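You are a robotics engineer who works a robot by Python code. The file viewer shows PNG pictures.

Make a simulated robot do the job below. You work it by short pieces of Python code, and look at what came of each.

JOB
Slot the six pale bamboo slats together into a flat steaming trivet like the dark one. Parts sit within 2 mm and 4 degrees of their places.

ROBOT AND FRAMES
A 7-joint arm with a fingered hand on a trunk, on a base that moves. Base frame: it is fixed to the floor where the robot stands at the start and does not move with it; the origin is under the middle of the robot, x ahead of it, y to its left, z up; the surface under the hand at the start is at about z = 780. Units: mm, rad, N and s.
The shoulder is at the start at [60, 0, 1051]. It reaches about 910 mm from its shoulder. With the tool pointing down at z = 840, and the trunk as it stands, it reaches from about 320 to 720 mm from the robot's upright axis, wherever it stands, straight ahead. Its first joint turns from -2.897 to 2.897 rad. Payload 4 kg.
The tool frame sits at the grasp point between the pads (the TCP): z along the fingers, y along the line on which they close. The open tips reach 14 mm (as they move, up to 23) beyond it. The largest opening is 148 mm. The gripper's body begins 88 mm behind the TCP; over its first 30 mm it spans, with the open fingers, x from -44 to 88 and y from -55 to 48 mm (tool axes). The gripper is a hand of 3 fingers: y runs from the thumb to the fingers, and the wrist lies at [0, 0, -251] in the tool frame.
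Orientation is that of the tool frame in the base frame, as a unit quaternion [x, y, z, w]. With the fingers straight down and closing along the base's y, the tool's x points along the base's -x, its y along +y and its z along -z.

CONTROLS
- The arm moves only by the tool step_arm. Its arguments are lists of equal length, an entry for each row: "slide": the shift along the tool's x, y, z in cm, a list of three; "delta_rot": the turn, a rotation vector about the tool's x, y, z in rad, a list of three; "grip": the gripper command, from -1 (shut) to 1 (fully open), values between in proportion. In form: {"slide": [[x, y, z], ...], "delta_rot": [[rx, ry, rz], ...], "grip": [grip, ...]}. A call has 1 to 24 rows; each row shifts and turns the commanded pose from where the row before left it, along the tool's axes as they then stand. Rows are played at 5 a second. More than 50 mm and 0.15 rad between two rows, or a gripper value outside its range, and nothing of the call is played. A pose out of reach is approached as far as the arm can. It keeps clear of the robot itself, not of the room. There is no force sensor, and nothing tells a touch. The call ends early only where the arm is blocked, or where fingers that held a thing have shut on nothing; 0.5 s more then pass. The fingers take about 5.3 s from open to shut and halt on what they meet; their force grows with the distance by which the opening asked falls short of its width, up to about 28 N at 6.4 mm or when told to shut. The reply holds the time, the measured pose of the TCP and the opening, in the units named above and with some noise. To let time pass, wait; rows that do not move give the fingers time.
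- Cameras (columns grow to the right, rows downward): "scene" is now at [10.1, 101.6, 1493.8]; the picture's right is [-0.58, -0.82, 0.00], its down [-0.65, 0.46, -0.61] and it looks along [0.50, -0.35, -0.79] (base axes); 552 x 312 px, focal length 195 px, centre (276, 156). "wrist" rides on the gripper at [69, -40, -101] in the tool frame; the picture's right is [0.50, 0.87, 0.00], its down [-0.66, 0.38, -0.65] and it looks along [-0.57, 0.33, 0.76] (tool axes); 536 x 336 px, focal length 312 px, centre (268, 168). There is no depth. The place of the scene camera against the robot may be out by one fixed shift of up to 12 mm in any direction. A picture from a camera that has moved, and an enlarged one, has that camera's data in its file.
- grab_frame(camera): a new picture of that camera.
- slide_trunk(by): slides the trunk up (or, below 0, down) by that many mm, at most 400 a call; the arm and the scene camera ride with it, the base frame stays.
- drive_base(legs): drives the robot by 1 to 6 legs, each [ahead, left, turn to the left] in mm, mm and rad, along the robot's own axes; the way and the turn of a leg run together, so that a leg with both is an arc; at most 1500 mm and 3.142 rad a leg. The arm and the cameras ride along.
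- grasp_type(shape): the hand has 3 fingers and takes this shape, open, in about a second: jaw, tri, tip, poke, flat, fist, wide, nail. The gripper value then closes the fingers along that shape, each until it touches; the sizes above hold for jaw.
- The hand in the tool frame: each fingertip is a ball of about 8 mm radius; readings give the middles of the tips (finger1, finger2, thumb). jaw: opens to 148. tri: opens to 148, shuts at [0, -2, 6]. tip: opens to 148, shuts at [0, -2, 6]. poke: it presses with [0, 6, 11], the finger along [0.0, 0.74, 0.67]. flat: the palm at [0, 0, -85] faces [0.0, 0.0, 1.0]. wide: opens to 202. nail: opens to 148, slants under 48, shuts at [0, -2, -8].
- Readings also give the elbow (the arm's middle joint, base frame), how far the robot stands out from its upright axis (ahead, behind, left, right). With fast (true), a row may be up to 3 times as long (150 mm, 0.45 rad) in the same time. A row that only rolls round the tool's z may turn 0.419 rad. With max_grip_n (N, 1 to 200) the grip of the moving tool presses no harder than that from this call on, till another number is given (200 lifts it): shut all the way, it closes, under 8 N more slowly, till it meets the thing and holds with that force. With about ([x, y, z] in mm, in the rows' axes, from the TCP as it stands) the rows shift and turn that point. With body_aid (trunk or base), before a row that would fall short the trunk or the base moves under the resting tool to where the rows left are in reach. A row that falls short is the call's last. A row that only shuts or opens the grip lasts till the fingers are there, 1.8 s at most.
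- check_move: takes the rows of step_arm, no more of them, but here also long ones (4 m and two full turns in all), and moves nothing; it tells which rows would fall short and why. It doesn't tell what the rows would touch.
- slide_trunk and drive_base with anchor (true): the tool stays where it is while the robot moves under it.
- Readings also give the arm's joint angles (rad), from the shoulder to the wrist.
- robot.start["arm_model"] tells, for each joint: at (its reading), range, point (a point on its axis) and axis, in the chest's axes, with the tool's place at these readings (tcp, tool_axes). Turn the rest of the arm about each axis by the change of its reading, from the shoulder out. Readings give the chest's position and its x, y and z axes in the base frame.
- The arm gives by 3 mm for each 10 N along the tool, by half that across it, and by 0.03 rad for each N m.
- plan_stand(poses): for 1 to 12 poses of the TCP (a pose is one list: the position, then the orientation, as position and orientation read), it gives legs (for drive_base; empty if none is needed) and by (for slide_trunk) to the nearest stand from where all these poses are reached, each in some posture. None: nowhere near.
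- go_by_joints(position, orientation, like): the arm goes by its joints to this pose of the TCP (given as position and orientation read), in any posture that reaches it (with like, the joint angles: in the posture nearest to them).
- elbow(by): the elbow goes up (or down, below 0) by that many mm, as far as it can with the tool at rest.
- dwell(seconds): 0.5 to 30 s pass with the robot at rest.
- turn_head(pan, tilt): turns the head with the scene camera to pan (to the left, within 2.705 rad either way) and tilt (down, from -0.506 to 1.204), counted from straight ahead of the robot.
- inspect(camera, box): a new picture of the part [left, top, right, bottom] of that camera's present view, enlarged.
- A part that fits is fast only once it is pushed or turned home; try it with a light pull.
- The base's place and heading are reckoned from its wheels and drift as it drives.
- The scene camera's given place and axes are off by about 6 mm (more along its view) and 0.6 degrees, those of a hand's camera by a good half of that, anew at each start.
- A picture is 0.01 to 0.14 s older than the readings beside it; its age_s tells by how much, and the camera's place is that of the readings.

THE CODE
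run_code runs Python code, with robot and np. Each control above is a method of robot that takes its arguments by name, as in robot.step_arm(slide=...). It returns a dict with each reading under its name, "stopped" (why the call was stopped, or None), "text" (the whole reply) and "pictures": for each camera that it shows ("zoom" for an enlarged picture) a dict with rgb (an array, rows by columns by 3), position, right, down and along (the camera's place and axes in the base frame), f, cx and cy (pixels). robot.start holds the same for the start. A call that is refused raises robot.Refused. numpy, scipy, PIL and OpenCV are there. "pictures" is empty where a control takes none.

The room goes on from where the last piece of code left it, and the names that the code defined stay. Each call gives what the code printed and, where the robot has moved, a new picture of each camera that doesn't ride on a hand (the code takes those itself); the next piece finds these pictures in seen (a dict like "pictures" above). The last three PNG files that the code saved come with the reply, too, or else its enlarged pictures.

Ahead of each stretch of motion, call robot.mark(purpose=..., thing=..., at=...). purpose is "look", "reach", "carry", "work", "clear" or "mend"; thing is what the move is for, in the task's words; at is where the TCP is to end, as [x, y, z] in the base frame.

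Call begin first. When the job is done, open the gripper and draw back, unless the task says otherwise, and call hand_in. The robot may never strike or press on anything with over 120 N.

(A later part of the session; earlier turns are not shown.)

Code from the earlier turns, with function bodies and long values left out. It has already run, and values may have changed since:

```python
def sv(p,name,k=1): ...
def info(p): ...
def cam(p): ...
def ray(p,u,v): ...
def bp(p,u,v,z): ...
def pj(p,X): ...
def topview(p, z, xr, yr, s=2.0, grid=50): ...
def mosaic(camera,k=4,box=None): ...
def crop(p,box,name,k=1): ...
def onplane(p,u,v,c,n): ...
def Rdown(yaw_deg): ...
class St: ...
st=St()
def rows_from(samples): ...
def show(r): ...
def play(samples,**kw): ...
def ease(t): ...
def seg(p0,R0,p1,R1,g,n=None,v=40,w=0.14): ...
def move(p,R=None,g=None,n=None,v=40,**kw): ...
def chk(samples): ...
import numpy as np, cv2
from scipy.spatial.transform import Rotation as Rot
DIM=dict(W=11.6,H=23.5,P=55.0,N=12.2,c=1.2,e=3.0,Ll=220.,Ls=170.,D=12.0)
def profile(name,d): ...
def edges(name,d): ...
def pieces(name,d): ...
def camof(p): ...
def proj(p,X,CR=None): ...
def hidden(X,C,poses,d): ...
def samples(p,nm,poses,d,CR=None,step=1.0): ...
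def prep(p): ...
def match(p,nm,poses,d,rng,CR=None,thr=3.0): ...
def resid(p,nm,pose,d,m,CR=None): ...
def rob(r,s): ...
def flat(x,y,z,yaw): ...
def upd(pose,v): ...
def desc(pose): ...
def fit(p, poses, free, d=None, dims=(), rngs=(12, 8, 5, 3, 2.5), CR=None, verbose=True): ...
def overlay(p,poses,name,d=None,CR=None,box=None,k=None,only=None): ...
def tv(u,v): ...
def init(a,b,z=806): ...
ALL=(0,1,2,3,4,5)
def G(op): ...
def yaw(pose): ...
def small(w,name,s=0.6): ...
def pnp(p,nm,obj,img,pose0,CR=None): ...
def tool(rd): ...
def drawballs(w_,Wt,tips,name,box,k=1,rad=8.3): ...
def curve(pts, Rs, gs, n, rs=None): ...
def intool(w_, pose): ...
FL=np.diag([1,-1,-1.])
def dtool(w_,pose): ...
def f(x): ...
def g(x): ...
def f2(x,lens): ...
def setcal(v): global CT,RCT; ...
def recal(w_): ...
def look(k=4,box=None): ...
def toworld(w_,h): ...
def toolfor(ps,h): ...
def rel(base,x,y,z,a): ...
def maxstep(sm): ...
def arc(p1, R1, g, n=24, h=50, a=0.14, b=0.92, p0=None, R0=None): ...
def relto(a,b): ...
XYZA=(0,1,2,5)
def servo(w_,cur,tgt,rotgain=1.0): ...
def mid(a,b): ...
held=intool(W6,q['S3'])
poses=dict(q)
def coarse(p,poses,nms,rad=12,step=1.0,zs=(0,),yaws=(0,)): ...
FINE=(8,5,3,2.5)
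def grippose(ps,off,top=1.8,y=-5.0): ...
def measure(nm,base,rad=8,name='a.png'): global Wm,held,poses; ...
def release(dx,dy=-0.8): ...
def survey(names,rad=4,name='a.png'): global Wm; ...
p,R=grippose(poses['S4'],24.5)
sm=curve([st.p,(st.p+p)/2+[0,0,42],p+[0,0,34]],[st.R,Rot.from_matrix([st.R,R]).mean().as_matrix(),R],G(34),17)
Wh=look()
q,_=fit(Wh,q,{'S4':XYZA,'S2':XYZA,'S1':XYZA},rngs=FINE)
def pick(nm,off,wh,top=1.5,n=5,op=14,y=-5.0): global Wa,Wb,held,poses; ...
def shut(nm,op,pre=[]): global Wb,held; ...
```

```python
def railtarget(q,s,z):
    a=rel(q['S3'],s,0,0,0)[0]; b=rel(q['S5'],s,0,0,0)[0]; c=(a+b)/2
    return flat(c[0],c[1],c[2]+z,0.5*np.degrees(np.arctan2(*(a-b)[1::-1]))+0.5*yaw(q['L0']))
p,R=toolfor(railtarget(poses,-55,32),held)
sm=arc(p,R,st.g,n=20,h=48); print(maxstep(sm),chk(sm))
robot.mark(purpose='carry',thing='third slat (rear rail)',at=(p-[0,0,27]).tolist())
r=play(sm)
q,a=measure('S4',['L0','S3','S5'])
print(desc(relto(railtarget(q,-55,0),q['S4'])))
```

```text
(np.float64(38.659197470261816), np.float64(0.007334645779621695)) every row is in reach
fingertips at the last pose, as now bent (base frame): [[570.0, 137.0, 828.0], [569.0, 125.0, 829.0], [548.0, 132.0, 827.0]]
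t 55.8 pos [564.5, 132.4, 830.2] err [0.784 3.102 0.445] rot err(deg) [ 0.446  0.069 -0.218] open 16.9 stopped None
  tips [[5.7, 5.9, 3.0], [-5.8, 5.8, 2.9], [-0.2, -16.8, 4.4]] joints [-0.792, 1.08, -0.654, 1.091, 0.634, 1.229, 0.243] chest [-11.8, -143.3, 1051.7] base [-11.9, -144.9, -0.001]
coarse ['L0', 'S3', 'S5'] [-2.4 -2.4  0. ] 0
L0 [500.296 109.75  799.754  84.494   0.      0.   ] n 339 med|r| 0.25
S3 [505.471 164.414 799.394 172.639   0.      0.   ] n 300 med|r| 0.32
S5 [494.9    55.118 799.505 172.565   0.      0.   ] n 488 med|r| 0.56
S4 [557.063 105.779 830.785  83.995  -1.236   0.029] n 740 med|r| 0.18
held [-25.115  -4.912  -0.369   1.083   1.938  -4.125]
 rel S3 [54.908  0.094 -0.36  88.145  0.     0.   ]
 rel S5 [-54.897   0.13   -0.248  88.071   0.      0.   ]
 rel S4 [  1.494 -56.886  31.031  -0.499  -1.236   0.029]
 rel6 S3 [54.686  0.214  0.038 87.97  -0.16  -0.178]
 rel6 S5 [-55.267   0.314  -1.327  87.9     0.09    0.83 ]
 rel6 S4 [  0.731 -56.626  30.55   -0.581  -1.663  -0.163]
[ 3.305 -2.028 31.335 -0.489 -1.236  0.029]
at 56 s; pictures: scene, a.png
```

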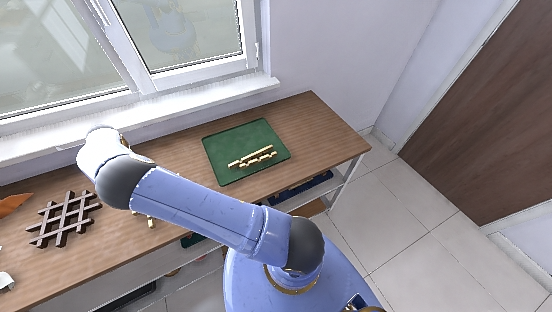

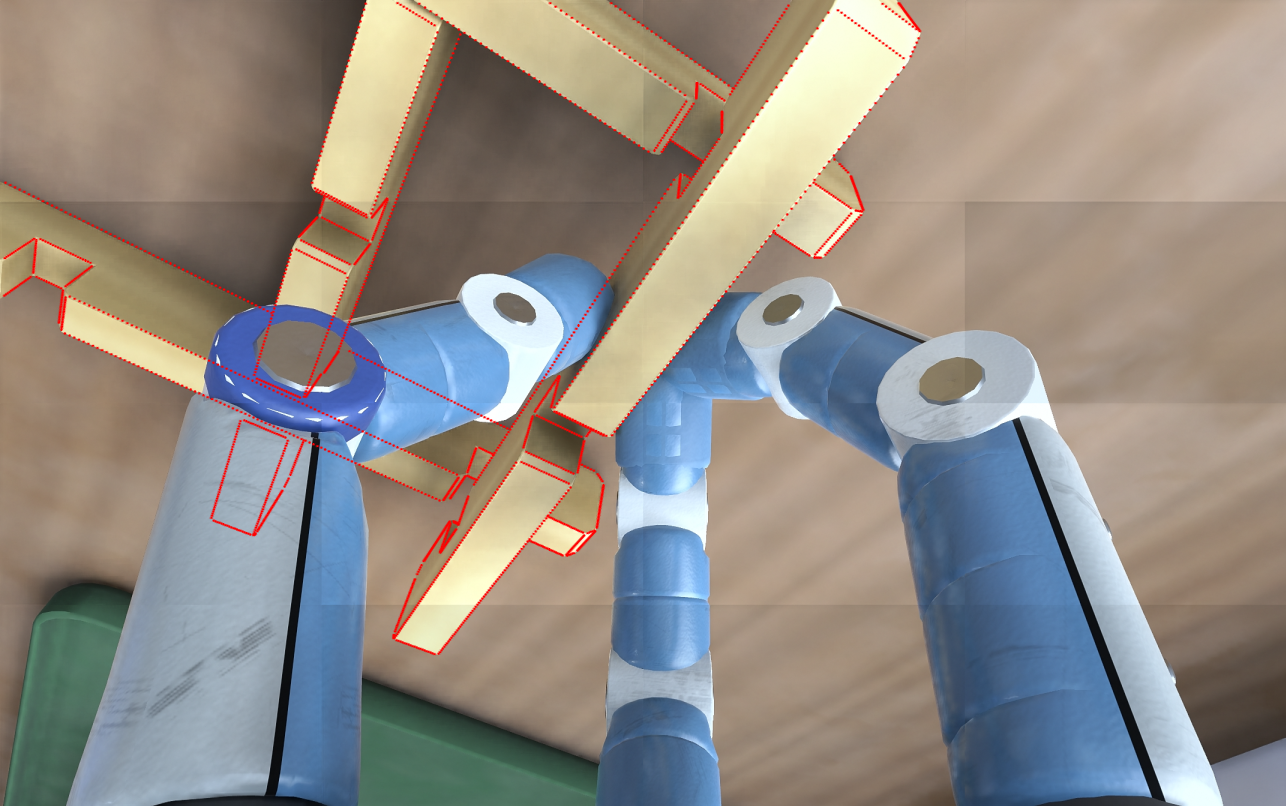

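```python
p,R=servo(Wm,q['S4'],railtarget(q,-55,15.5))
r=play(curve([st.p,p+[0,0,10],p],[st.R,R,R],st.g,5))
q,a=measure('S4',['L0','S3','S5'],rad=3)
e=desc(relto(railtarget(q,-55,0),q['S4'])); print(e)
if abs(e[0])<1 and abs(e[1])<1 and abs(e[3])<0.6:
    p,R=servo(Wm,q['S4'],railtarget(q,-55,5.0)); ax=q['L0'][1][:,0]
    robot.mark(purpose='work',thing='third slat into its notches',at=p.tolist())
    r=play([(p+[0,0,z]+s*ax,R,st.g) for z,s in ((8,0),(6,0),(4,0.3),(2,1.1),(0,2.2))])
    q,a=measure('S4',['L0','S3','S5'],rad=3)
```

```text
t 57.3 pos [563.2, 127.1, 815.0] err [2.032 0.865 1.621] rot err(deg) [-0.01  -0.036 -0.245] open 16.9 stopped None
  tips [[5.7, 5.9, 3.0], [-5.8, 5.8, 2.9], [-0.2, -16.8, 4.4]] joints [-0.801, 1.105, -0.653, 1.098, 0.62, 1.208, 0.244] chest [-11.8, -143.3, 1051.7] base [-11.9, -144.9, -0.001]
coarse ['L0', 'S3', 'S5'] [-0. -0.  0.] 0
L0 [500.084 109.534 799.081  84.452   0.      0.   ] n 320 med|r| 0.25
S3 [505.298 164.172 798.619 172.56    0.      0.   ] n 298 med|r| 0.55
S5 [494.805  54.163 798.352 172.55    0.      0.   ] n 449 med|r| 0.79
S4 [554.967 102.101 815.376  84.534   0.378  -0.157] n 731 med|r| 0.14
held [-25.124  -4.894  -0.327   1.054   2.01   -4.131]
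 rel S3 [54.886  0.093 -0.462 88.108  0.     0.   ]
 rel S5 [-55.622  -0.099  -0.729  88.098   0.      0.   ]
 rel S4 [ -2.093 -55.344  16.295   0.081   0.378  -0.157]
 rel6 S3 [54.985  0.194 -0.019 88.02  -0.093  0.324]
 rel6 S5 [-55.688   0.064  -0.952  88.302   0.322   1.192]
 rel6 S4 [ -2.252 -55.26   16.243   0.055   0.334  -0.27 ]
[ 0.096 -0.372 16.89   0.032  0.378 -0.157]
t 58.7 pos [562.7, 130.5, 803.2] err [1.688 2.127 1.558] rot err(deg) [ 0.018  0.234 -0.233] open 16.7 stopped None
  tips [[4.8, 5.9, 3.3], [-5.8, 5.8, 2.9], [-0.2, -16.8, 4.4]] joints [-0.791, 1.126, -0.641, 1.084, 0.628, 1.199, 0.246] chest [-12.0, -143.5, 1051.8] base [-11.9, -144.9, -0.001]
coarse ['L0', 'S3', 'S5'] [0.6 1.5 0. ] 0
L0 [500.546 110.272 799.111  84.094   0.      0.   ] n 266 med|r| 0.31
S3 [505.903 165.002 798.538 173.736   0.      0.   ] n 303 med|r| 0.66
S5 [494.912  55.125 798.266 173.688   0.      0.   ] n 401 med|r| 0.75
S4 [554.982 104.42  804.146  84.053   0.175   0.037] n 651 med|r| 0.14
held [-25.219  -5.025  -0.417   1.474   1.89   -4.257]
 rel S3 [54.991  0.303 -0.573 89.642  0.     0.   ]
 rel S5 [-55.434  -0.07   -0.845  89.593   0.      0.   ]
 rel S4 [ -0.22  -54.749   5.034  -0.041   0.175   0.037]
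 rel6 S3 [55.137  0.377 -0.155 89.566 -0.052  0.378]
 rel6 S5 [-55.352   0.073  -0.926  89.667   0.211   1.352]
 rel6 S4 [ -0.313 -54.688   5.089  -0.081   0.142  -0.109]
at 59 s; pictures: scene, a.png
```

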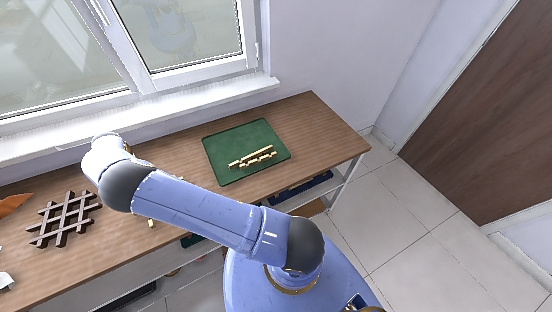

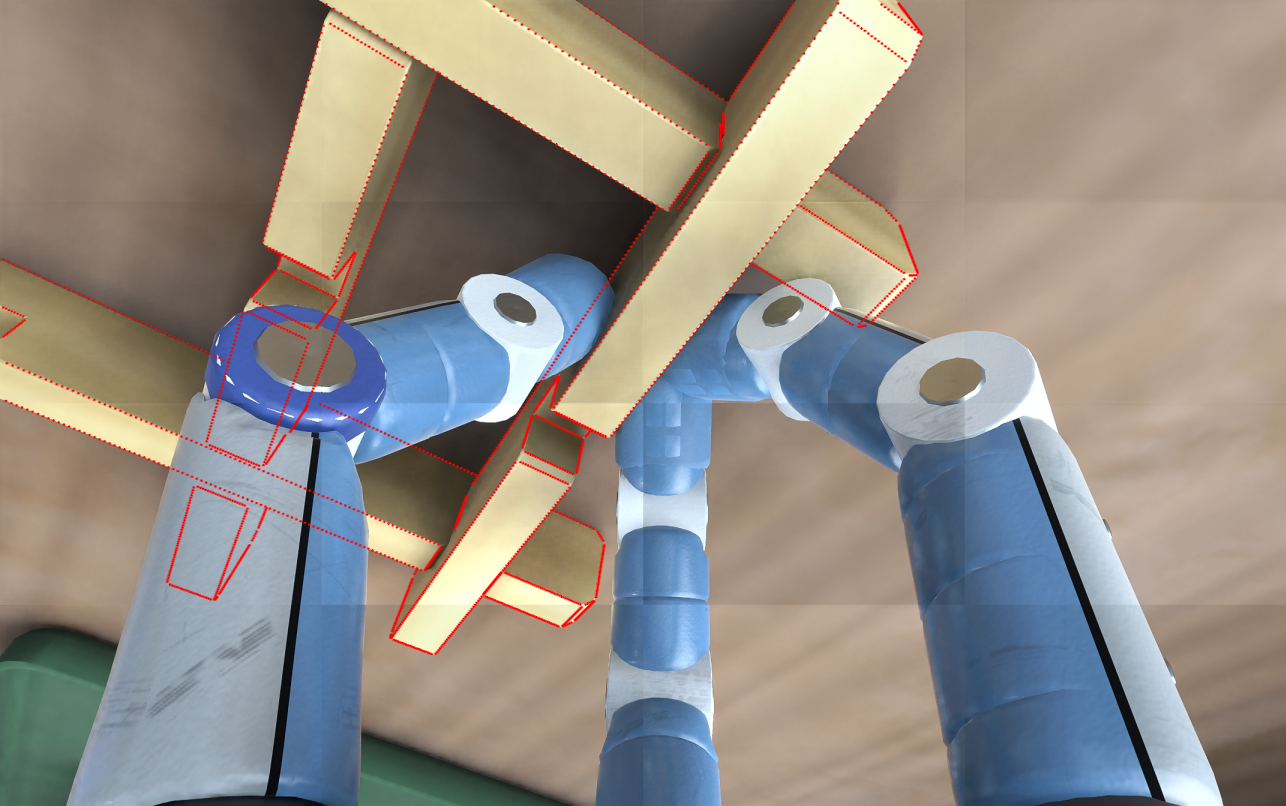

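```python
def release(dx,dy=0.0):
    p0=st.p; R=st.R; p1=p0+dx*R[:,0]+dy*R[:,1]+[0,0,2]
    return [(p0,R,G(18.5)),(p0,R,G(23)),(p1,R,G(27))]+[(p1+[0,0,z],R,G(27)) for z in (5,14,26)]
robot.mark(purpose='clear',thing='third slat',at=(st.p+[0,0,28]).tolist())
r=play(release(-1.5))
q=survey(['L0','S3','S5','S4'],rad=10)
```

```text
t 60.8 pos [561.7, 129.3, 829.9] err [0.795 2.423 0.209] rot err(deg) [-0.06   0.318 -0.232] open 27.1 stopped None
  tips [[18.2, 9.8, 6.0], [-17.9, 9.9, 6.0], [0.3, -20.3, 6.4]] joints [-0.796, 1.077, -0.649, 1.093, 0.606, 1.237, 0.251] chest [-11.7, -143.2, 1051.7] base [-11.9, -144.9, -0.001]
coarse ['L0', 'S3', 'S5', 'S4'] [1. 1. 2.] 0
L0 [501.004 110.816 799.834  83.948   0.      0.   ] n 343 med|r| 0.20
S3 [506.63  165.27  799.183 175.659   0.      0.   ] n 311 med|r| 0.28
S5 [495.081  56.104 799.449 175.667   0.      0.   ] n 515 med|r| 0.31
S4 [555.585 106.492 803.604  83.838   0.      0.   ] n 523 med|r| 0.31
 rel S3 [54.744  0.146 -0.65  91.711  0.     0.   ]
 rel S5 [-55.031   0.121  -0.384  91.719   0.      0.   ]
 rel S4 [  1.455 -54.733   3.771  -0.11    0.      0.   ]
at 61 s; pictures: scene, a.png
```

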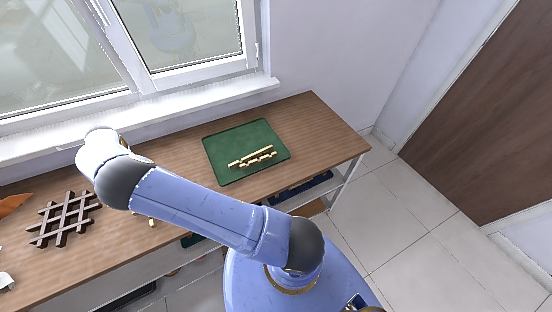

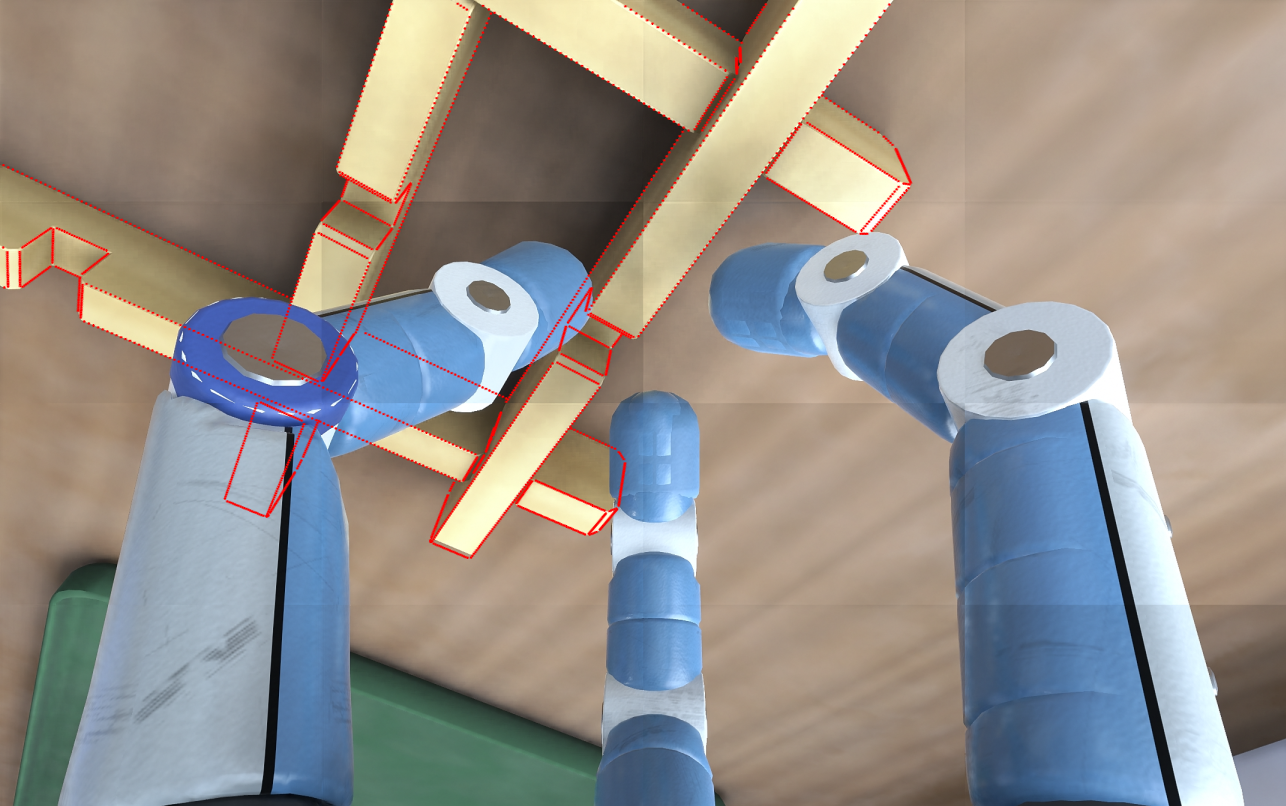

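```python
def presspose(ps,s,ztop,wh,dy=3.5):
    R=Rdown(yaw(ps)+0.5); p=ps[0]+s*ps[1][:,0]-dy*R[:,1]; p[2]=ztop+18.5
    return p+st.p-wh['tool'][0],R
pp,R=presspose(q['S4'],21,799.5,Wm); ax=q['L0'][1][:,0]
robot.mark(purpose='work',thing='press third slat home',at=pp.tolist())
r=play(seg(st.p,st.R,pp+[0,0,9],R,-1,5)+[(pp+[0,0,z]+s*ax,R,-1) for z,s in ((6,0),(3,-0.3),(1,-1.0),(-1,-1.5),(-2.5,-1.5))])
q=survey(['L0','S3','S5','S4'],rad=4)
```

```text
t 63.2 pos [555.6, 128.3, 820.3] err [1.846 3.14  5.433] rot err(deg) [ 0.162 -0.008  0.148] open 0.0 stopped None
  tips [[5.3, 3.4, 6.9], [-6.6, 3.2, 7.0], [0.4, -7.8, 6.6]] joints [-0.862, 1.025, -0.672, 1.269, 0.656, 1.065, 0.211] chest [-12.3, -143.5, 1052.2] base [-11.9, -144.9, -0.001]
coarse ['L0', 'S3', 'S5', 'S4'] [-0.4 -1.2 -2. ] 0
L0 [500.535 109.775 798.11   83.975   0.      0.   ] n 375 med|r| 0.20
S3 [506.147 163.945 797.157 175.633   0.      0.   ] n 335 med|r| 0.33
S5 [494.626  54.889 797.4   175.675   0.      0.   ] n 407 med|r| 0.47
S4 [555.101 105.224 797.393  84.024   0.      0.   ] n 372 med|r| 0.18
 rel S3 [54.46   0.105 -0.953 91.658  0.     0.   ]
 rel S5 [-55.202   0.116  -0.71   91.701   0.      0.   ]
 rel S4 [  1.202 -54.742  -0.717   0.049   0.      0.   ]
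at 63 s; pictures: scene, a.png
```

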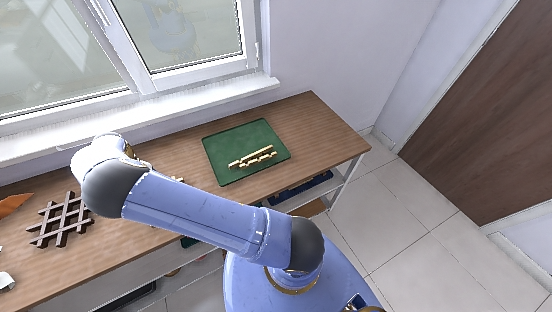

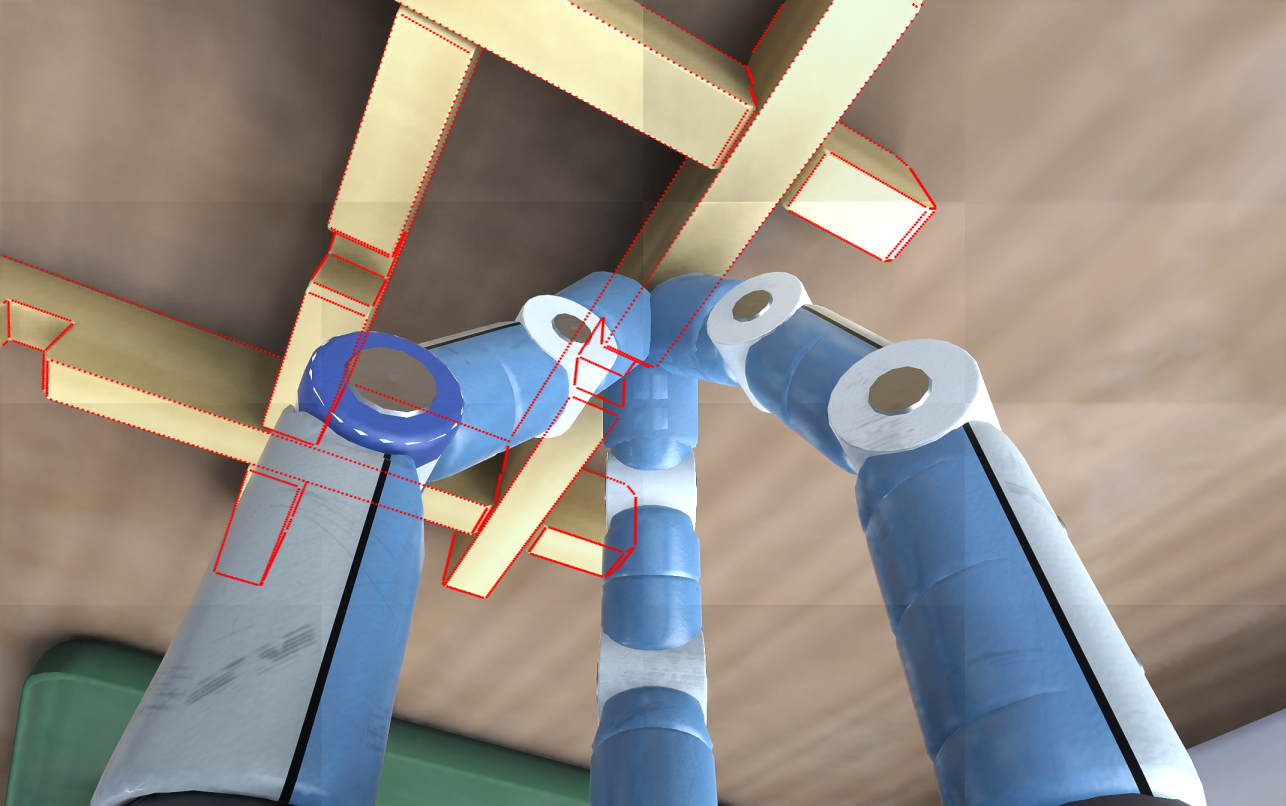

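```python
for k in ('L0','S3','S4','S5'): poses[k][0][2]=799.5
poses['S2'][0][2]=804.3
p,R=grippose(poses['S2'],-27.5,2.0,-6.0)
robot.mark(purpose='reach',thing='long cross slat',at=p.tolist())
sm=arc(p+[0,0,28],R,G(28),n=18,h=40,a=0.1); sm[0]=(sm[0][0],sm[0][1],-1); sm[1]=(sm[1][0],sm[1][1],-1)
print(maxstep(sm),chk(sm))
r=play(sm)
Wh=look()
q=coarse(Wh,poses,['S2'],rad=15); q=coarse(Wh,q,['S1'],rad=10)
q,_=fit(Wh,q,{'S2':XYZA,'S1':XYZA},rngs=(12,)+FINE); print(dtool(Wh,q['S2']),dtool(Wh,q['S1']))
overlay(Wh,q,'a.png',box=(0,0,2144,1344),k=0.6,only=['S2','S1'])
Sx=mosaic('scene',6,[120,170,212,222]); sv(Sx,'b.png',2)
```

```text
(np.float64(38.27457200591019), np.float64(0.004153020128076679)) every row is in reach
fingertips at the last pose, as now bent (base frame): [[495.0, -290.0, 828.0], [494.0, -303.0, 828.0], [484.0, -295.0, 828.0]]
t 67.2 pos [492.1, -293.8, 834.8] err [0.719 3.902 0.5  ] rot err(deg) [ 0.175  0.482 -0.074] open 28.0 stopped None
  tips [[18.4, 10.3, 6.1], [-19.2, 10.5, 5.5], [-0.5, -21.5, 6.2]] joints [-0.187, 0.75, -0.7, 1.782, 0.627, 0.852, -0.761] chest [-11.8, -143.4, 1051.4] base [-11.9, -144.9, -0.001]
coarse ['S2'] [ 0. -3.  0.] 0
coarse ['S1'] [3. 8. 0.] 0
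S2 [ 487.18  -270.309  805.401   86.463    0.       0.   ] n 408 med|r| 0.13
S1 [ 452.388 -275.915  806.645   80.156    0.       0.   ] n 158 med|r| 0.27
[25.633 -5.434 29.062  0.516 -0.134 -0.455] [ 18.204 -39.891  28.073   6.823  -0.084  -0.467]
at 67 s; pictures: scene, a.png, b.png
```

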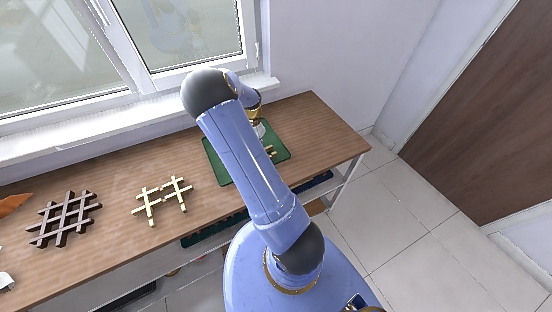

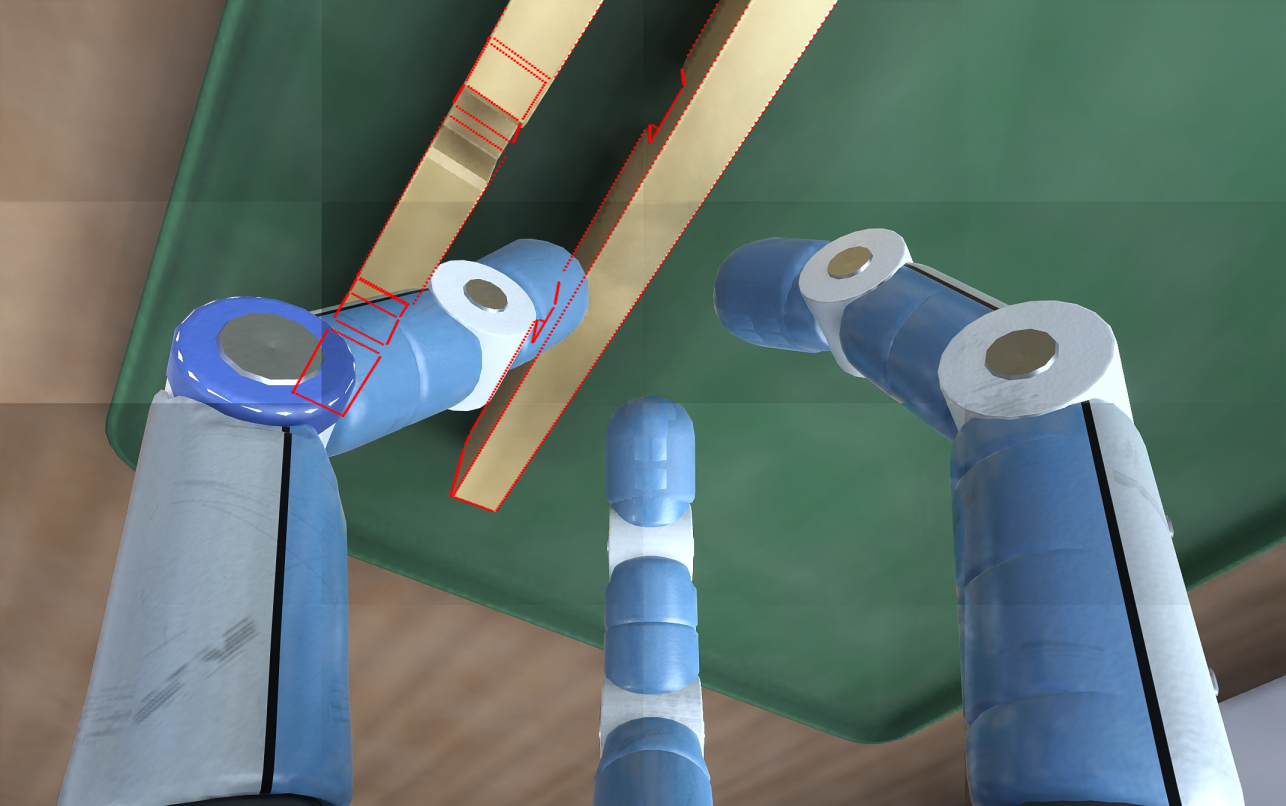

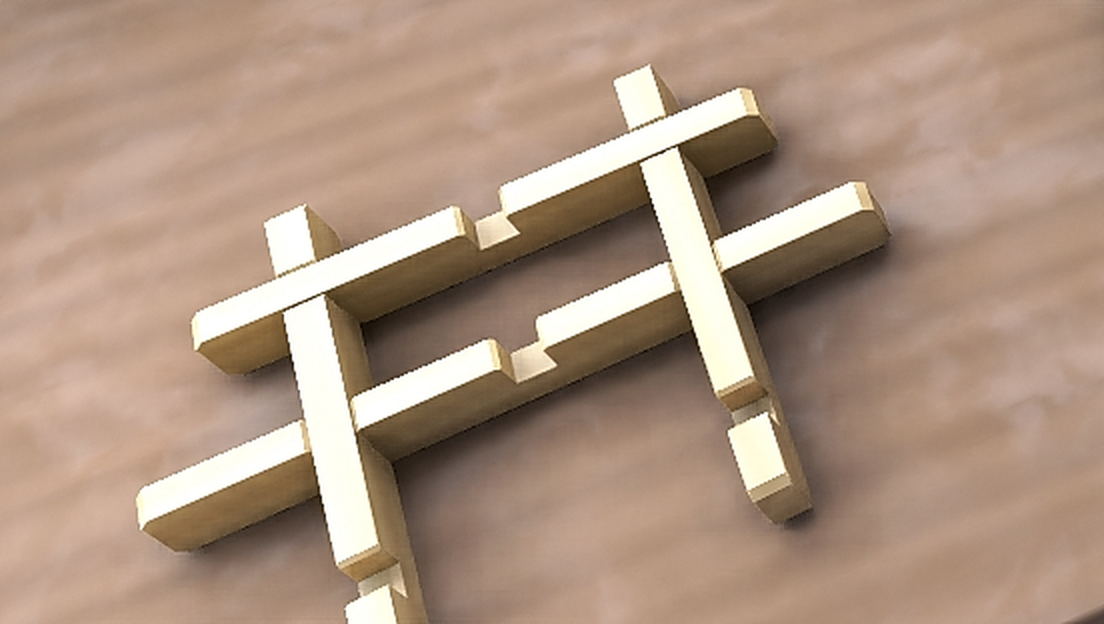

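```python
poses['S2']=q['S2']
pick('S2',-27.5,Wh,top=2.0,n=5,op=14,y=-6.0)
q,_=fit(Wa,poses,{'S1':XYZA},rngs=(20,14)+FINE); overlay(Wa,q,'b.png',box=(0,0,2144,1344),k=0.5,only=['S2','S1'])
```

```text
t 68.5 pos [492.1, -295.9, 808.8] err [0.725 3.601 1.456] rot err(deg) [ 0.175  0.482 -0.042] open 28.0 stopped None
  tips [[18.4, 10.3, 6.1], [-19.2, 10.5, 5.5], [-0.5, -21.5, 6.2]] joints [-0.152, 0.798, -0.658, 1.784, 0.658, 0.801, -0.787] chest [-11.8, -143.4, 1051.5] base [-11.9, -144.9, -0.001]
coarse ['S2'] [0.  0.5 0. ] 0
S2 [ 487.11  -269.845  805.199   86.428    0.       0.   ] n 516 med|r| 0.15
[28.139 -5.982  2.804  0.493 -0.163 -0.391]
t 69.8 pos [492.1, -295.8, 808.8] err [0.725 3.701 1.456] rot err(deg) [ 0.249  0.237 -0.042] open 19.0 stopped None
  tips [[6.0, 6.3, 2.3], [-5.5, 6.8, 2.6], [0.5, -16.1, 5.1]] joints [-0.154, 0.798, -0.658, 1.784, 0.66, 0.801, -0.787] chest [-11.8, -143.4, 1051.4] base [-11.9, -144.9, -0.001]
S2 [ 482.874 -266.302  822.36    88.246   -6.267   -8.702] n 106 med|r| 0.96
held [ 31.465 -10.541 -14.306  -1.348   6.048  -8.951]
S1 [ 450.7   -284.539  805.92    80.131    0.       0.   ] n 227 med|r| 0.36
at 70 s; pictures: scene, a.png, b.png
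```

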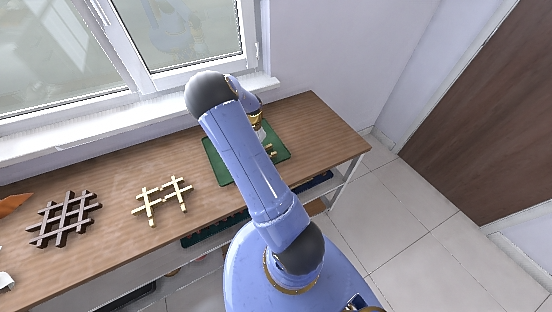

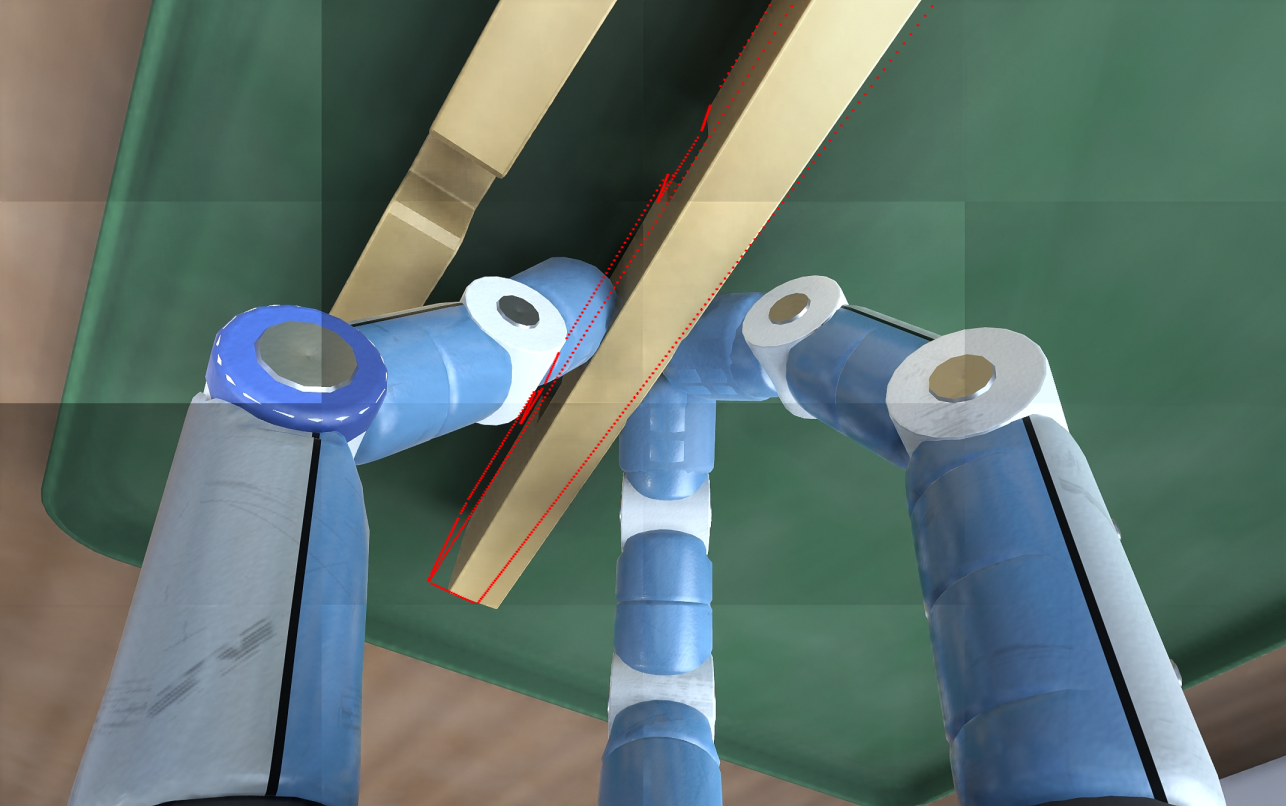

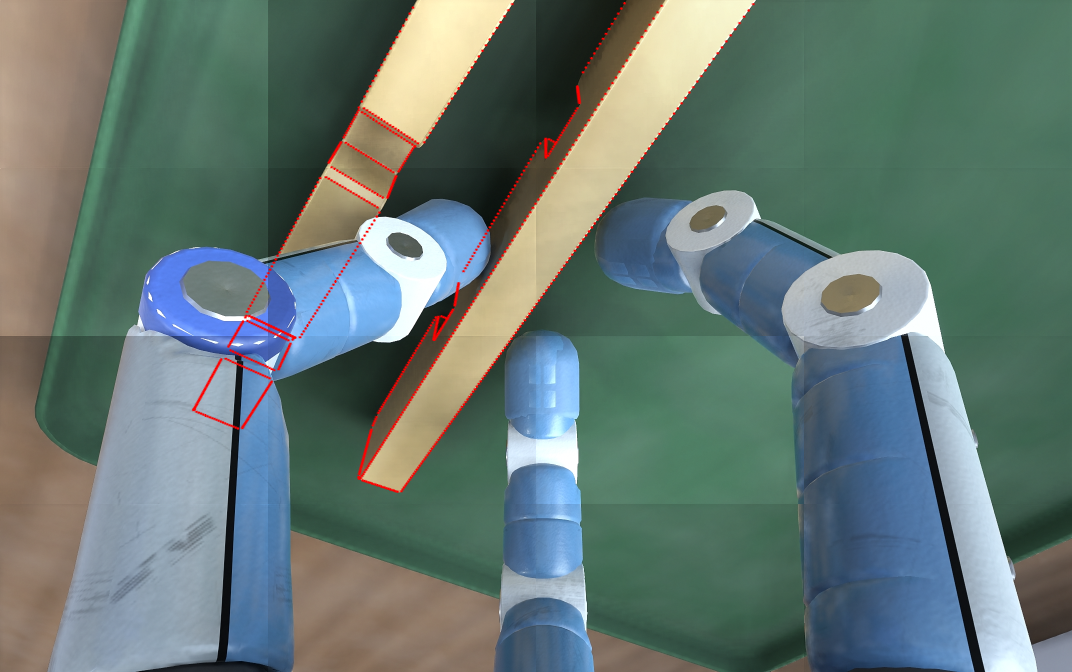

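```python
def mkheld(x,y,z,a,b,c): return np.array([x,y,z],float),Rot.from_euler('ZYX',[a,b,c],degrees=True).as_matrix()@FL
def bestfit(w_,nm,inits,others={}):
    best=None
    for h in inits:
        q=dict(others); q[nm]=toworld(w_,h); q,_=fit(w_,q,{nm:ALL},rngs=(12,)+FINE,verbose=False)
        m=match(w_,nm,q,DIM,2.5); sc=(np.abs(resid(w_,nm,q[nm],DIM,m))<0.8).sum()
        if best is None or sc>best[0]: best=(sc,q)
    print('score',best[0],'held',dtool(w_,best[1][nm])); return best[1]
q=bestfit(Wb,'S2',[mkheld(28.1,y,z,0.8,0,-3) for y in (-3.3,-4.3) for z in (0,1.2)])
held=intool(Wb,q['S2']); overlay(Wb,q,'a.png',box=(500,0,1700,1100),k=0.9)
```

```text
score 442 held [28.305 -4.056  1.208 -0.941 -1.099 -3.182]
at 70 s; pictures: a.png
```

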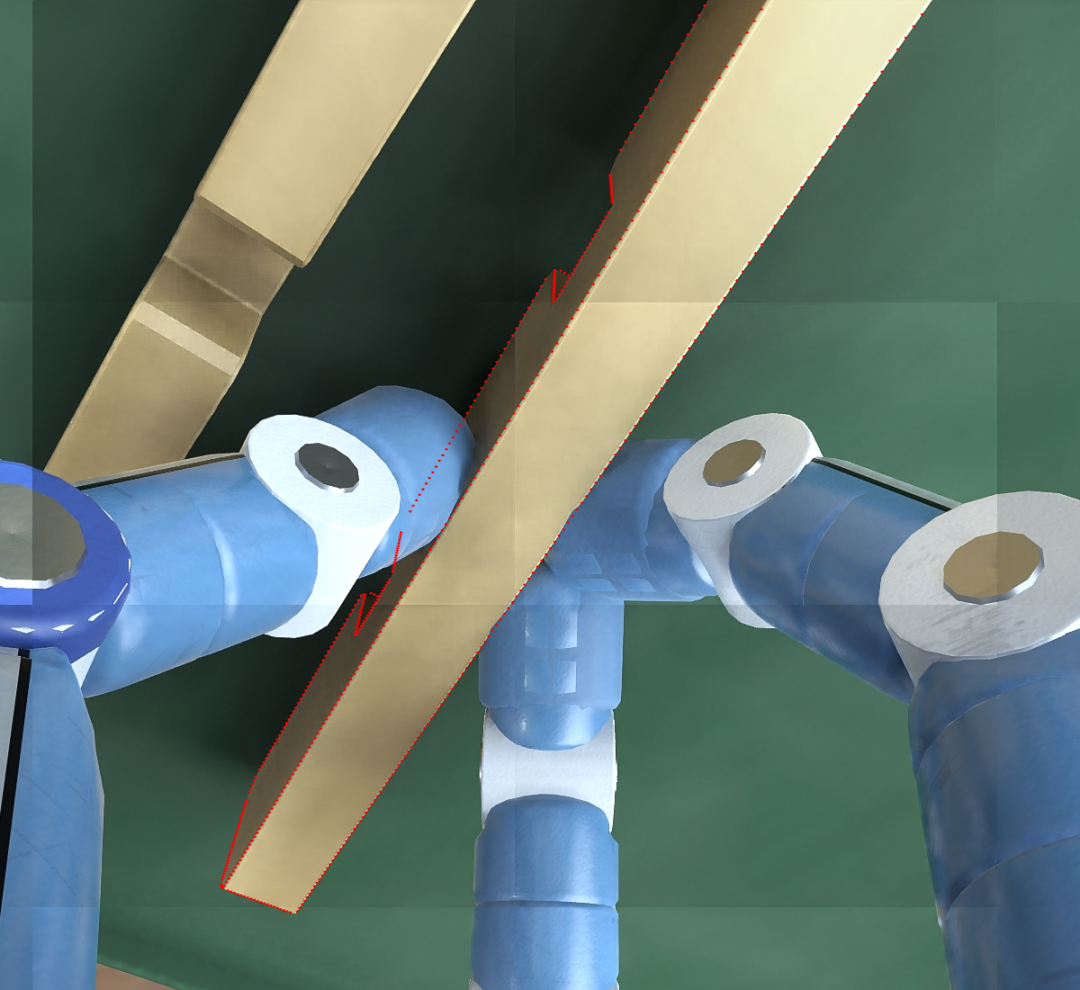

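```python
poses['S1']=flat(450.5,-284.7,805,80.2)
def midtarget(q,z):
    a=q['L0'][0]; b=q['S4'][0]; ya=0.5*(np.degrees(np.arctan2(*(a-b)[1::-1]))%360)+0.25*(yaw(q['S3'])%360+yaw(q['S5'])%360)
    c=(a+b)/2; return rel(flat(c[0],c[1],c[2],ya),27.5,0,z,0)
p,R=toolfor(midtarget(poses,33),held)
sm=arc(p,R,st.g,n=22,h=48); print(maxstep(sm),chk(sm))
robot.mark(purpose='carry',thing='long cross slat',at=(p-[0,0,27]).tolist())
r=play(sm)
Wm=look(); B=['L0','S3','S5','S4']
q=bestfit(Wm,'S2',[held]+[mkheld(28.3,-4.06,z,-0.9,b,-3.2) for z,b in ((1.8,-1.7),(2.4,-2.4),(3,-3.2))],{k:poses[k] for k in B}); held=intool(Wm,q['S2'])
q,a=measure('S2',B)
print(desc(relto(midtarget(q,0),q['S2'])))
```

```text
(np.float64(31.797791934472922), np.float64(0.1178710235181488)) every row is in reach
fingertips at the last pose, as now bent (base frame): [[524.0, 120.0, 832.0], [536.0, 119.0, 832.0], [528.0, 97.0, 830.0]]
t 75.1 pos [529.3, 112.7, 834.9] err [0.312 1.661 1.937] rot err(deg) [-0.067 -0.049  0.023] open 18.8 stopped None
  tips [[6.3, 4.8, 1.6], [-7.4, 5.5, 2.0], [-0.6, -17.1, 4.8]] joints [-0.721, 0.869, -0.351, 1.368, 0.274, 1.002, -1.148] chest [-11.8, -143.4, 1051.8] base [-11.9, -144.9, -0.001]
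score 417 held [28.631 -4.799  2.036 -0.184 -2.27  -2.126]
coarse ['L0', 'S3', 'S5', 'S4'] [1.6 4.8 0. ] 0
L0 [502.185 114.235 798.86   83.988   0.      0.   ] n 447 med|r| 0.15
S3 [507.941 168.668 798.997 175.656   0.      0.   ] n 453 med|r| 0.31
S5 [496.225  59.657 799.402 175.605   0.      0.   ] n 240 med|r| 0.13
S4 [556.911 110.034 798.988  84.064   0.      0.   ] n 388 med|r| 0.46
S2 [500.291 109.312 832.709 174.755   1.211   1.057] n 453 med|r| 0.15
held [28.636 -4.814  1.995 -0.187 -2.258 -2.143]
 rel S3 [54.737 -0.022  0.137 91.668  0.     0.   ]
 rel S5 [-54.902   0.211   0.542  91.617   0.      0.   ]
 rel S4 [  1.555 -54.864   0.127   0.076   0.      0.   ]
 rel S2 [-5.094  1.368 33.849 90.768  1.211  1.057]
 rel6 S3 [54.787 -0.027  0.002 91.647 -0.014 -0.576]
 rel6 S5 [-54.846   0.155   0.735  91.567  -0.454  -0.055]
 rel6 S4 [  1.515 -54.888  -0.076   0.107  -0.113  -0.428]
 rel6 S2 [-5.099  1.278 33.78  90.772  1.107  1.022]
[ 1.456  5.048 33.785 -0.865  1.211  1.057]
at 75 s; pictures: scene, a.png
```

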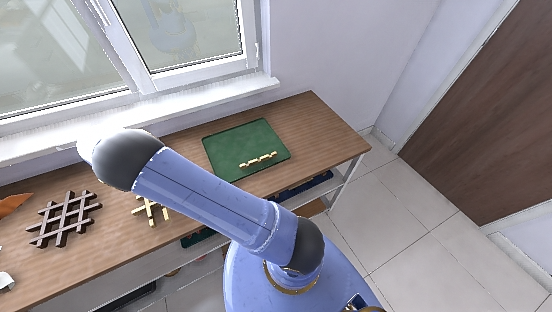

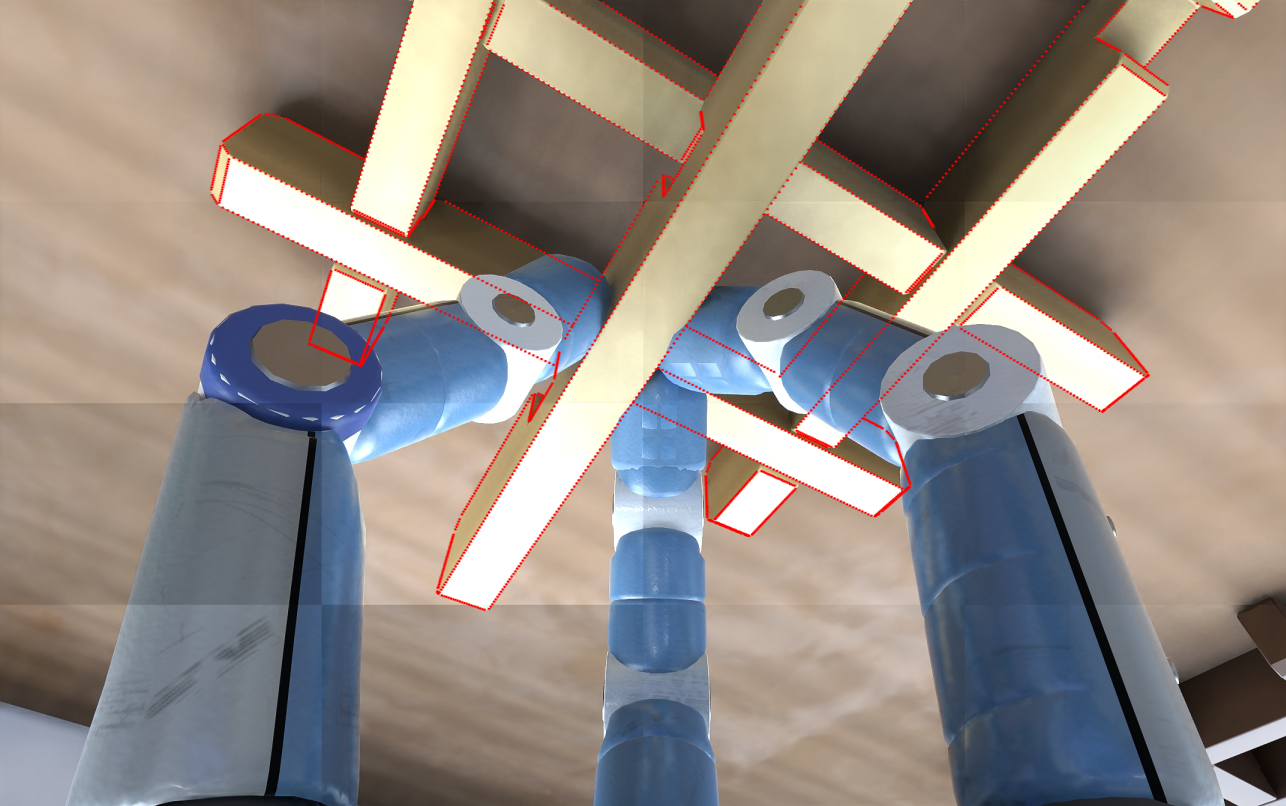

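```python
p,R=servo(Wm,q['S2'],midtarget(q,15.5))
r=play(curve([st.p,p+[0,0,11],p],[st.R,R,R],st.g,5))
q,a=measure('S2',B,rad=3)
e=desc(relto(midtarget(q,0),q['S2'])); print(e)
if abs(e[0])<1 and abs(e[1])<1 and abs(e[3])<0.6:
    sm=[]
    for z,tw in ((13,0),(11,-0.2),(9,-0.6),(7.5,-1.3),(6,-2.0)):
        p,R=servo(Wm,q['S2'],rel(midtarget(q,z),0,0,0,tw)); sm.append((p,R,st.g))
    robot.mark(purpose='work',thing='long cross slat into its notches',at=p.tolist())
    r=play(sm)
    q,a=measure('S2',B,rad=3)
```

```text
t 76.5 pos [530.0, 118.3, 814.8] err [-0.808  1.914  0.642] rot err(deg) [ 0.231  0.277 -0.101] open 18.9 stopped None
  tips [[6.3, 4.8, 1.6], [-7.4, 5.5, 2.0], [-0.6, -17.1, 4.8]] joints [-0.691, 0.913, -0.319, 1.34, 0.295, 0.991, -1.176] chest [-11.7, -143.2, 1051.8] base [-11.9, -144.9, -0.001]
coarse ['L0', 'S3', 'S5', 'S4'] [-0.   0.3  0. ] 0
L0 [501.971 114.602 799.123  83.972   0.      0.   ] n 461 med|r| 0.12
S3 [507.764 169.172 799.111 175.392   0.      0.   ] n 459 med|r| 0.34
S5 [496.031  60.083 799.408 175.357   0.      0.   ] n 183 med|r| 0.10
S4 [556.999 110.263 798.734  84.031   0.      0.   ] n 439 med|r| 0.48
S2 [501.973 114.43  813.839 175.51   -0.352  -0.198] n 425 med|r| 0.13
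held [28.429 -4.75   2.062 -0.158 -2.179 -2.098]
 rel S3 [54.877 -0.03  -0.012 91.421  0.     0.   ]
 rel S5 [-54.841   0.181   0.285  91.385   0.      0.   ]
 rel S4 [  1.464 -55.18   -0.389   0.059   0.      0.   ]
 rel S2 [-0.171 -0.02  14.716 91.538 -0.352 -0.198]
 rel6 S3 [54.842 -0.023 -0.026 91.458  0.019 -0.673]
 rel6 S5 [-54.82    0.088   0.477  91.334  -0.347  -0.016]
 rel6 S4 [  1.377 -54.892  -0.018   0.051  -0.01   -0.585]
 rel6 S2 [-0.168 -0.008 14.734 91.535 -0.334 -0.184]
[ 0.084  0.2   14.911  0.076 -0.352 -0.198]
t 77.6 pos [531.9, 117.8, 807.9] err [0.926 2.263 2.494] rot err(deg) [ 0.273 -0.221  0.271] open 18.8 stopped None
  tips [[6.8, 4.8, 3.0], [-7.4, 5.5, 2.0], [-0.6, -17.1, 4.8]] joints [-0.696, 0.922, -0.325, 1.351, 0.298, 0.965, -1.148] chest [-12.1, -143.3, 1051.9] base [-11.9, -144.8, -0.001]
coarse ['L0', 'S3', 'S5', 'S4'] [ 0.3 -1.2  0. ] 0
L0 [502.682 113.9   798.089  83.779   0.      0.   ] n 435 med|r| 0.34
S3 [508.675 168.224 798.248 174.898   0.      0.   ] n 406 med|r| 0.40
S5 [496.588  59.263 798.341 174.777   0.      0.   ] n 187 med|r| 0.11
S4 [557.494 108.788 798.179  83.815   0.      0.   ] n 407 med|r| 0.51
S2 [502.251 113.681 805.614 174.668   0.653   0.023] n 361 med|r| 0.11
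held [28.665 -5.281  2.134 -1.051 -2.442 -2.01 ]
 rel S3 [54.654 -0.07   0.16  91.119  0.     0.   ]
 rel S5 [-54.976   0.137   0.252  90.998   0.      0.   ]
 rel S4 [  0.858 -55.043   0.09    0.037   0.      0.   ]
 rel S2 [-0.265  0.405  7.526 90.889  0.653  0.023]
 rel6 S3 [54.73  -0.07  -0.008 91.04  -0.077 -0.669]
 rel6 S5 [-54.933   0.063   0.45   90.928  -0.528   0.035]
 rel6 S4 [  0.828 -54.911  -0.075  -0.031  -0.019  -0.502]
 rel6 S2 [-0.252  0.36   7.535 90.873  0.43   0.048]
at 78 s; pictures: scene, a.png
```

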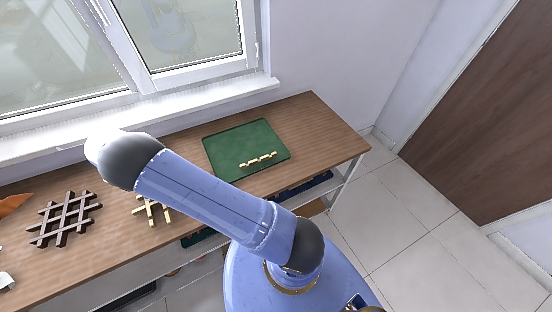

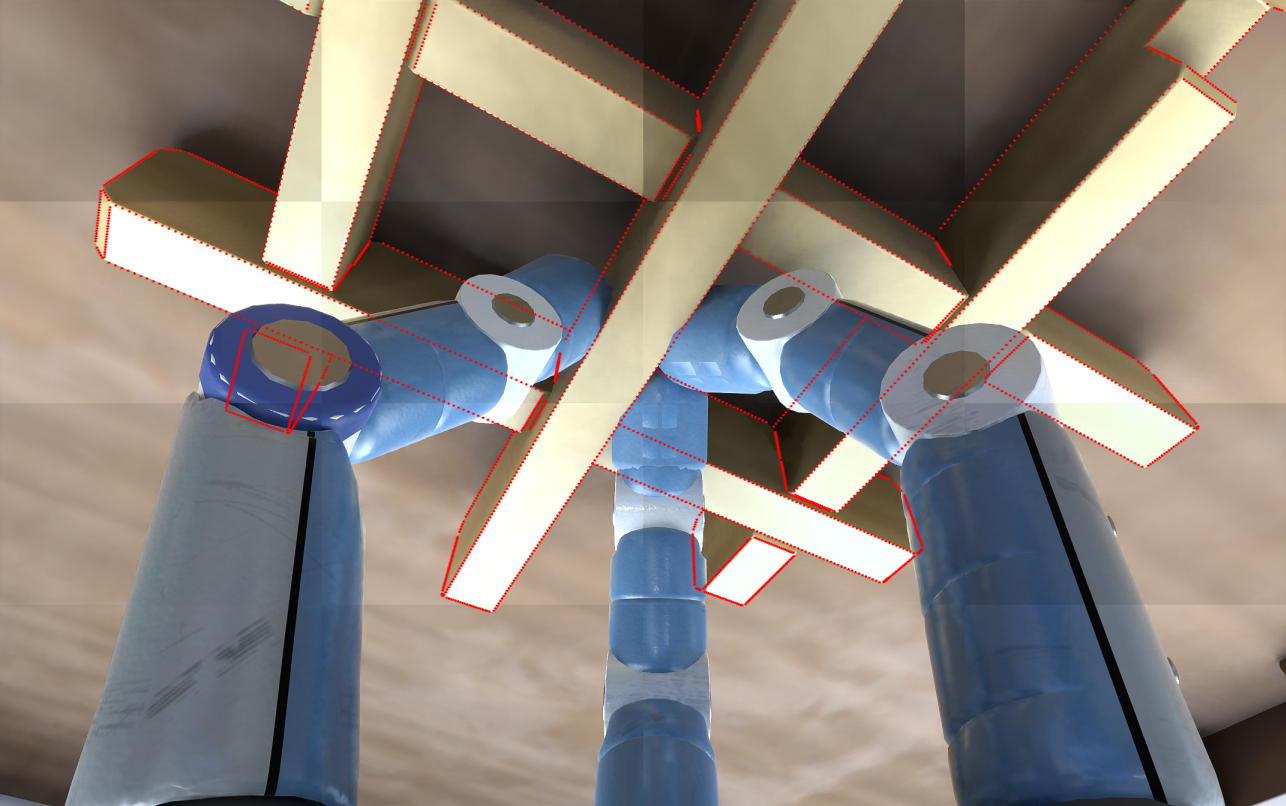

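```python
p0=st.p+[0,0,1]; R=st.R
robot.mark(purpose='clear',thing='long cross slat',at=(p0+[0,0,22]).tolist())
r=play([(p0,R,G(18.5)),(p0,R,G(23.5)),(p0+[0,0,2],R,G(27))]+[(p0+[0,0,z],R,G(27)) for z in (7,15,22)])
Wm=look(); q={k:poses[k] for k in B}; q=coarse(Wm,q,B,rad=8,step=0.8,zs=(-1,1)); q,_=fit(Wm,q,{k:XYZA for k in B},rngs=(14,)+FINE,verbose=False)
q['S2']=midtarget(q,0); q=coarse(Wm,q,['S2'],rad=0.5,step=0.5,zs=np.arange(0,12,0.5))
q,_=fit(Wm,q,{**{k:XYZA for k in B},'S2':ALL},rngs=FINE); poses.update(q)
for k in q: print(k,desc(relto(q['L0'],q[k])))
overlay(Wm,q,'a.png',box=(0,0,2144,1344),k=0.6)
```

```text
t 79.5 pos [532.3, 116.8, 831.0] err [1.326 1.263 2.594] rot err(deg) [0.172 0.015 0.268] open 25.6 stopped None
  tips [[17.1, 9.7, 4.8], [-16.8, 10.1, 6.2], [-0.1, -21.4, 5.7]] joints [-0.698, 0.887, -0.328, 1.34, 0.284, 1.011, -1.138] chest [-11.9, -143.4, 1051.8] base [-11.9, -144.9, -0.001]
coarse ['L0', 'S3', 'S5', 'S4'] [ 2.4 -0.8  1. ] 0
coarse ['S2'] [0.5 0.  0. ] 0
L0 [505.067 113.342 799.44   83.482   0.      0.   ] n 375 med|r| 0.12
S3 [511.44  167.913 799.5   174.323   0.      0.   ] n 467 med|r| 0.31
S5 [498.792  58.852 799.781 174.388   0.      0.   ] n 214 med|r| 0.14
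S4 [560.127 107.993 799.097  83.489   0.      0.   ] n 518 med|r| 0.46
S2 [504.861 113.251 800.147 174.416  -0.176  -0.124] n 373 med|r| 0.10
L0 [0. 0. 0. 0. 0. 0.]
S3 [54.941 -0.137  0.06  90.841  0.     0.   ]
S5 [-54.85    0.049   0.341  90.906   0.      0.   ]
S4 [  0.935 -55.311  -0.343   0.007   0.      0.   ]
S2 [-0.114  0.195  0.707 90.933 -0.176 -0.124]
at 80 s; pictures: scene, a.png
```

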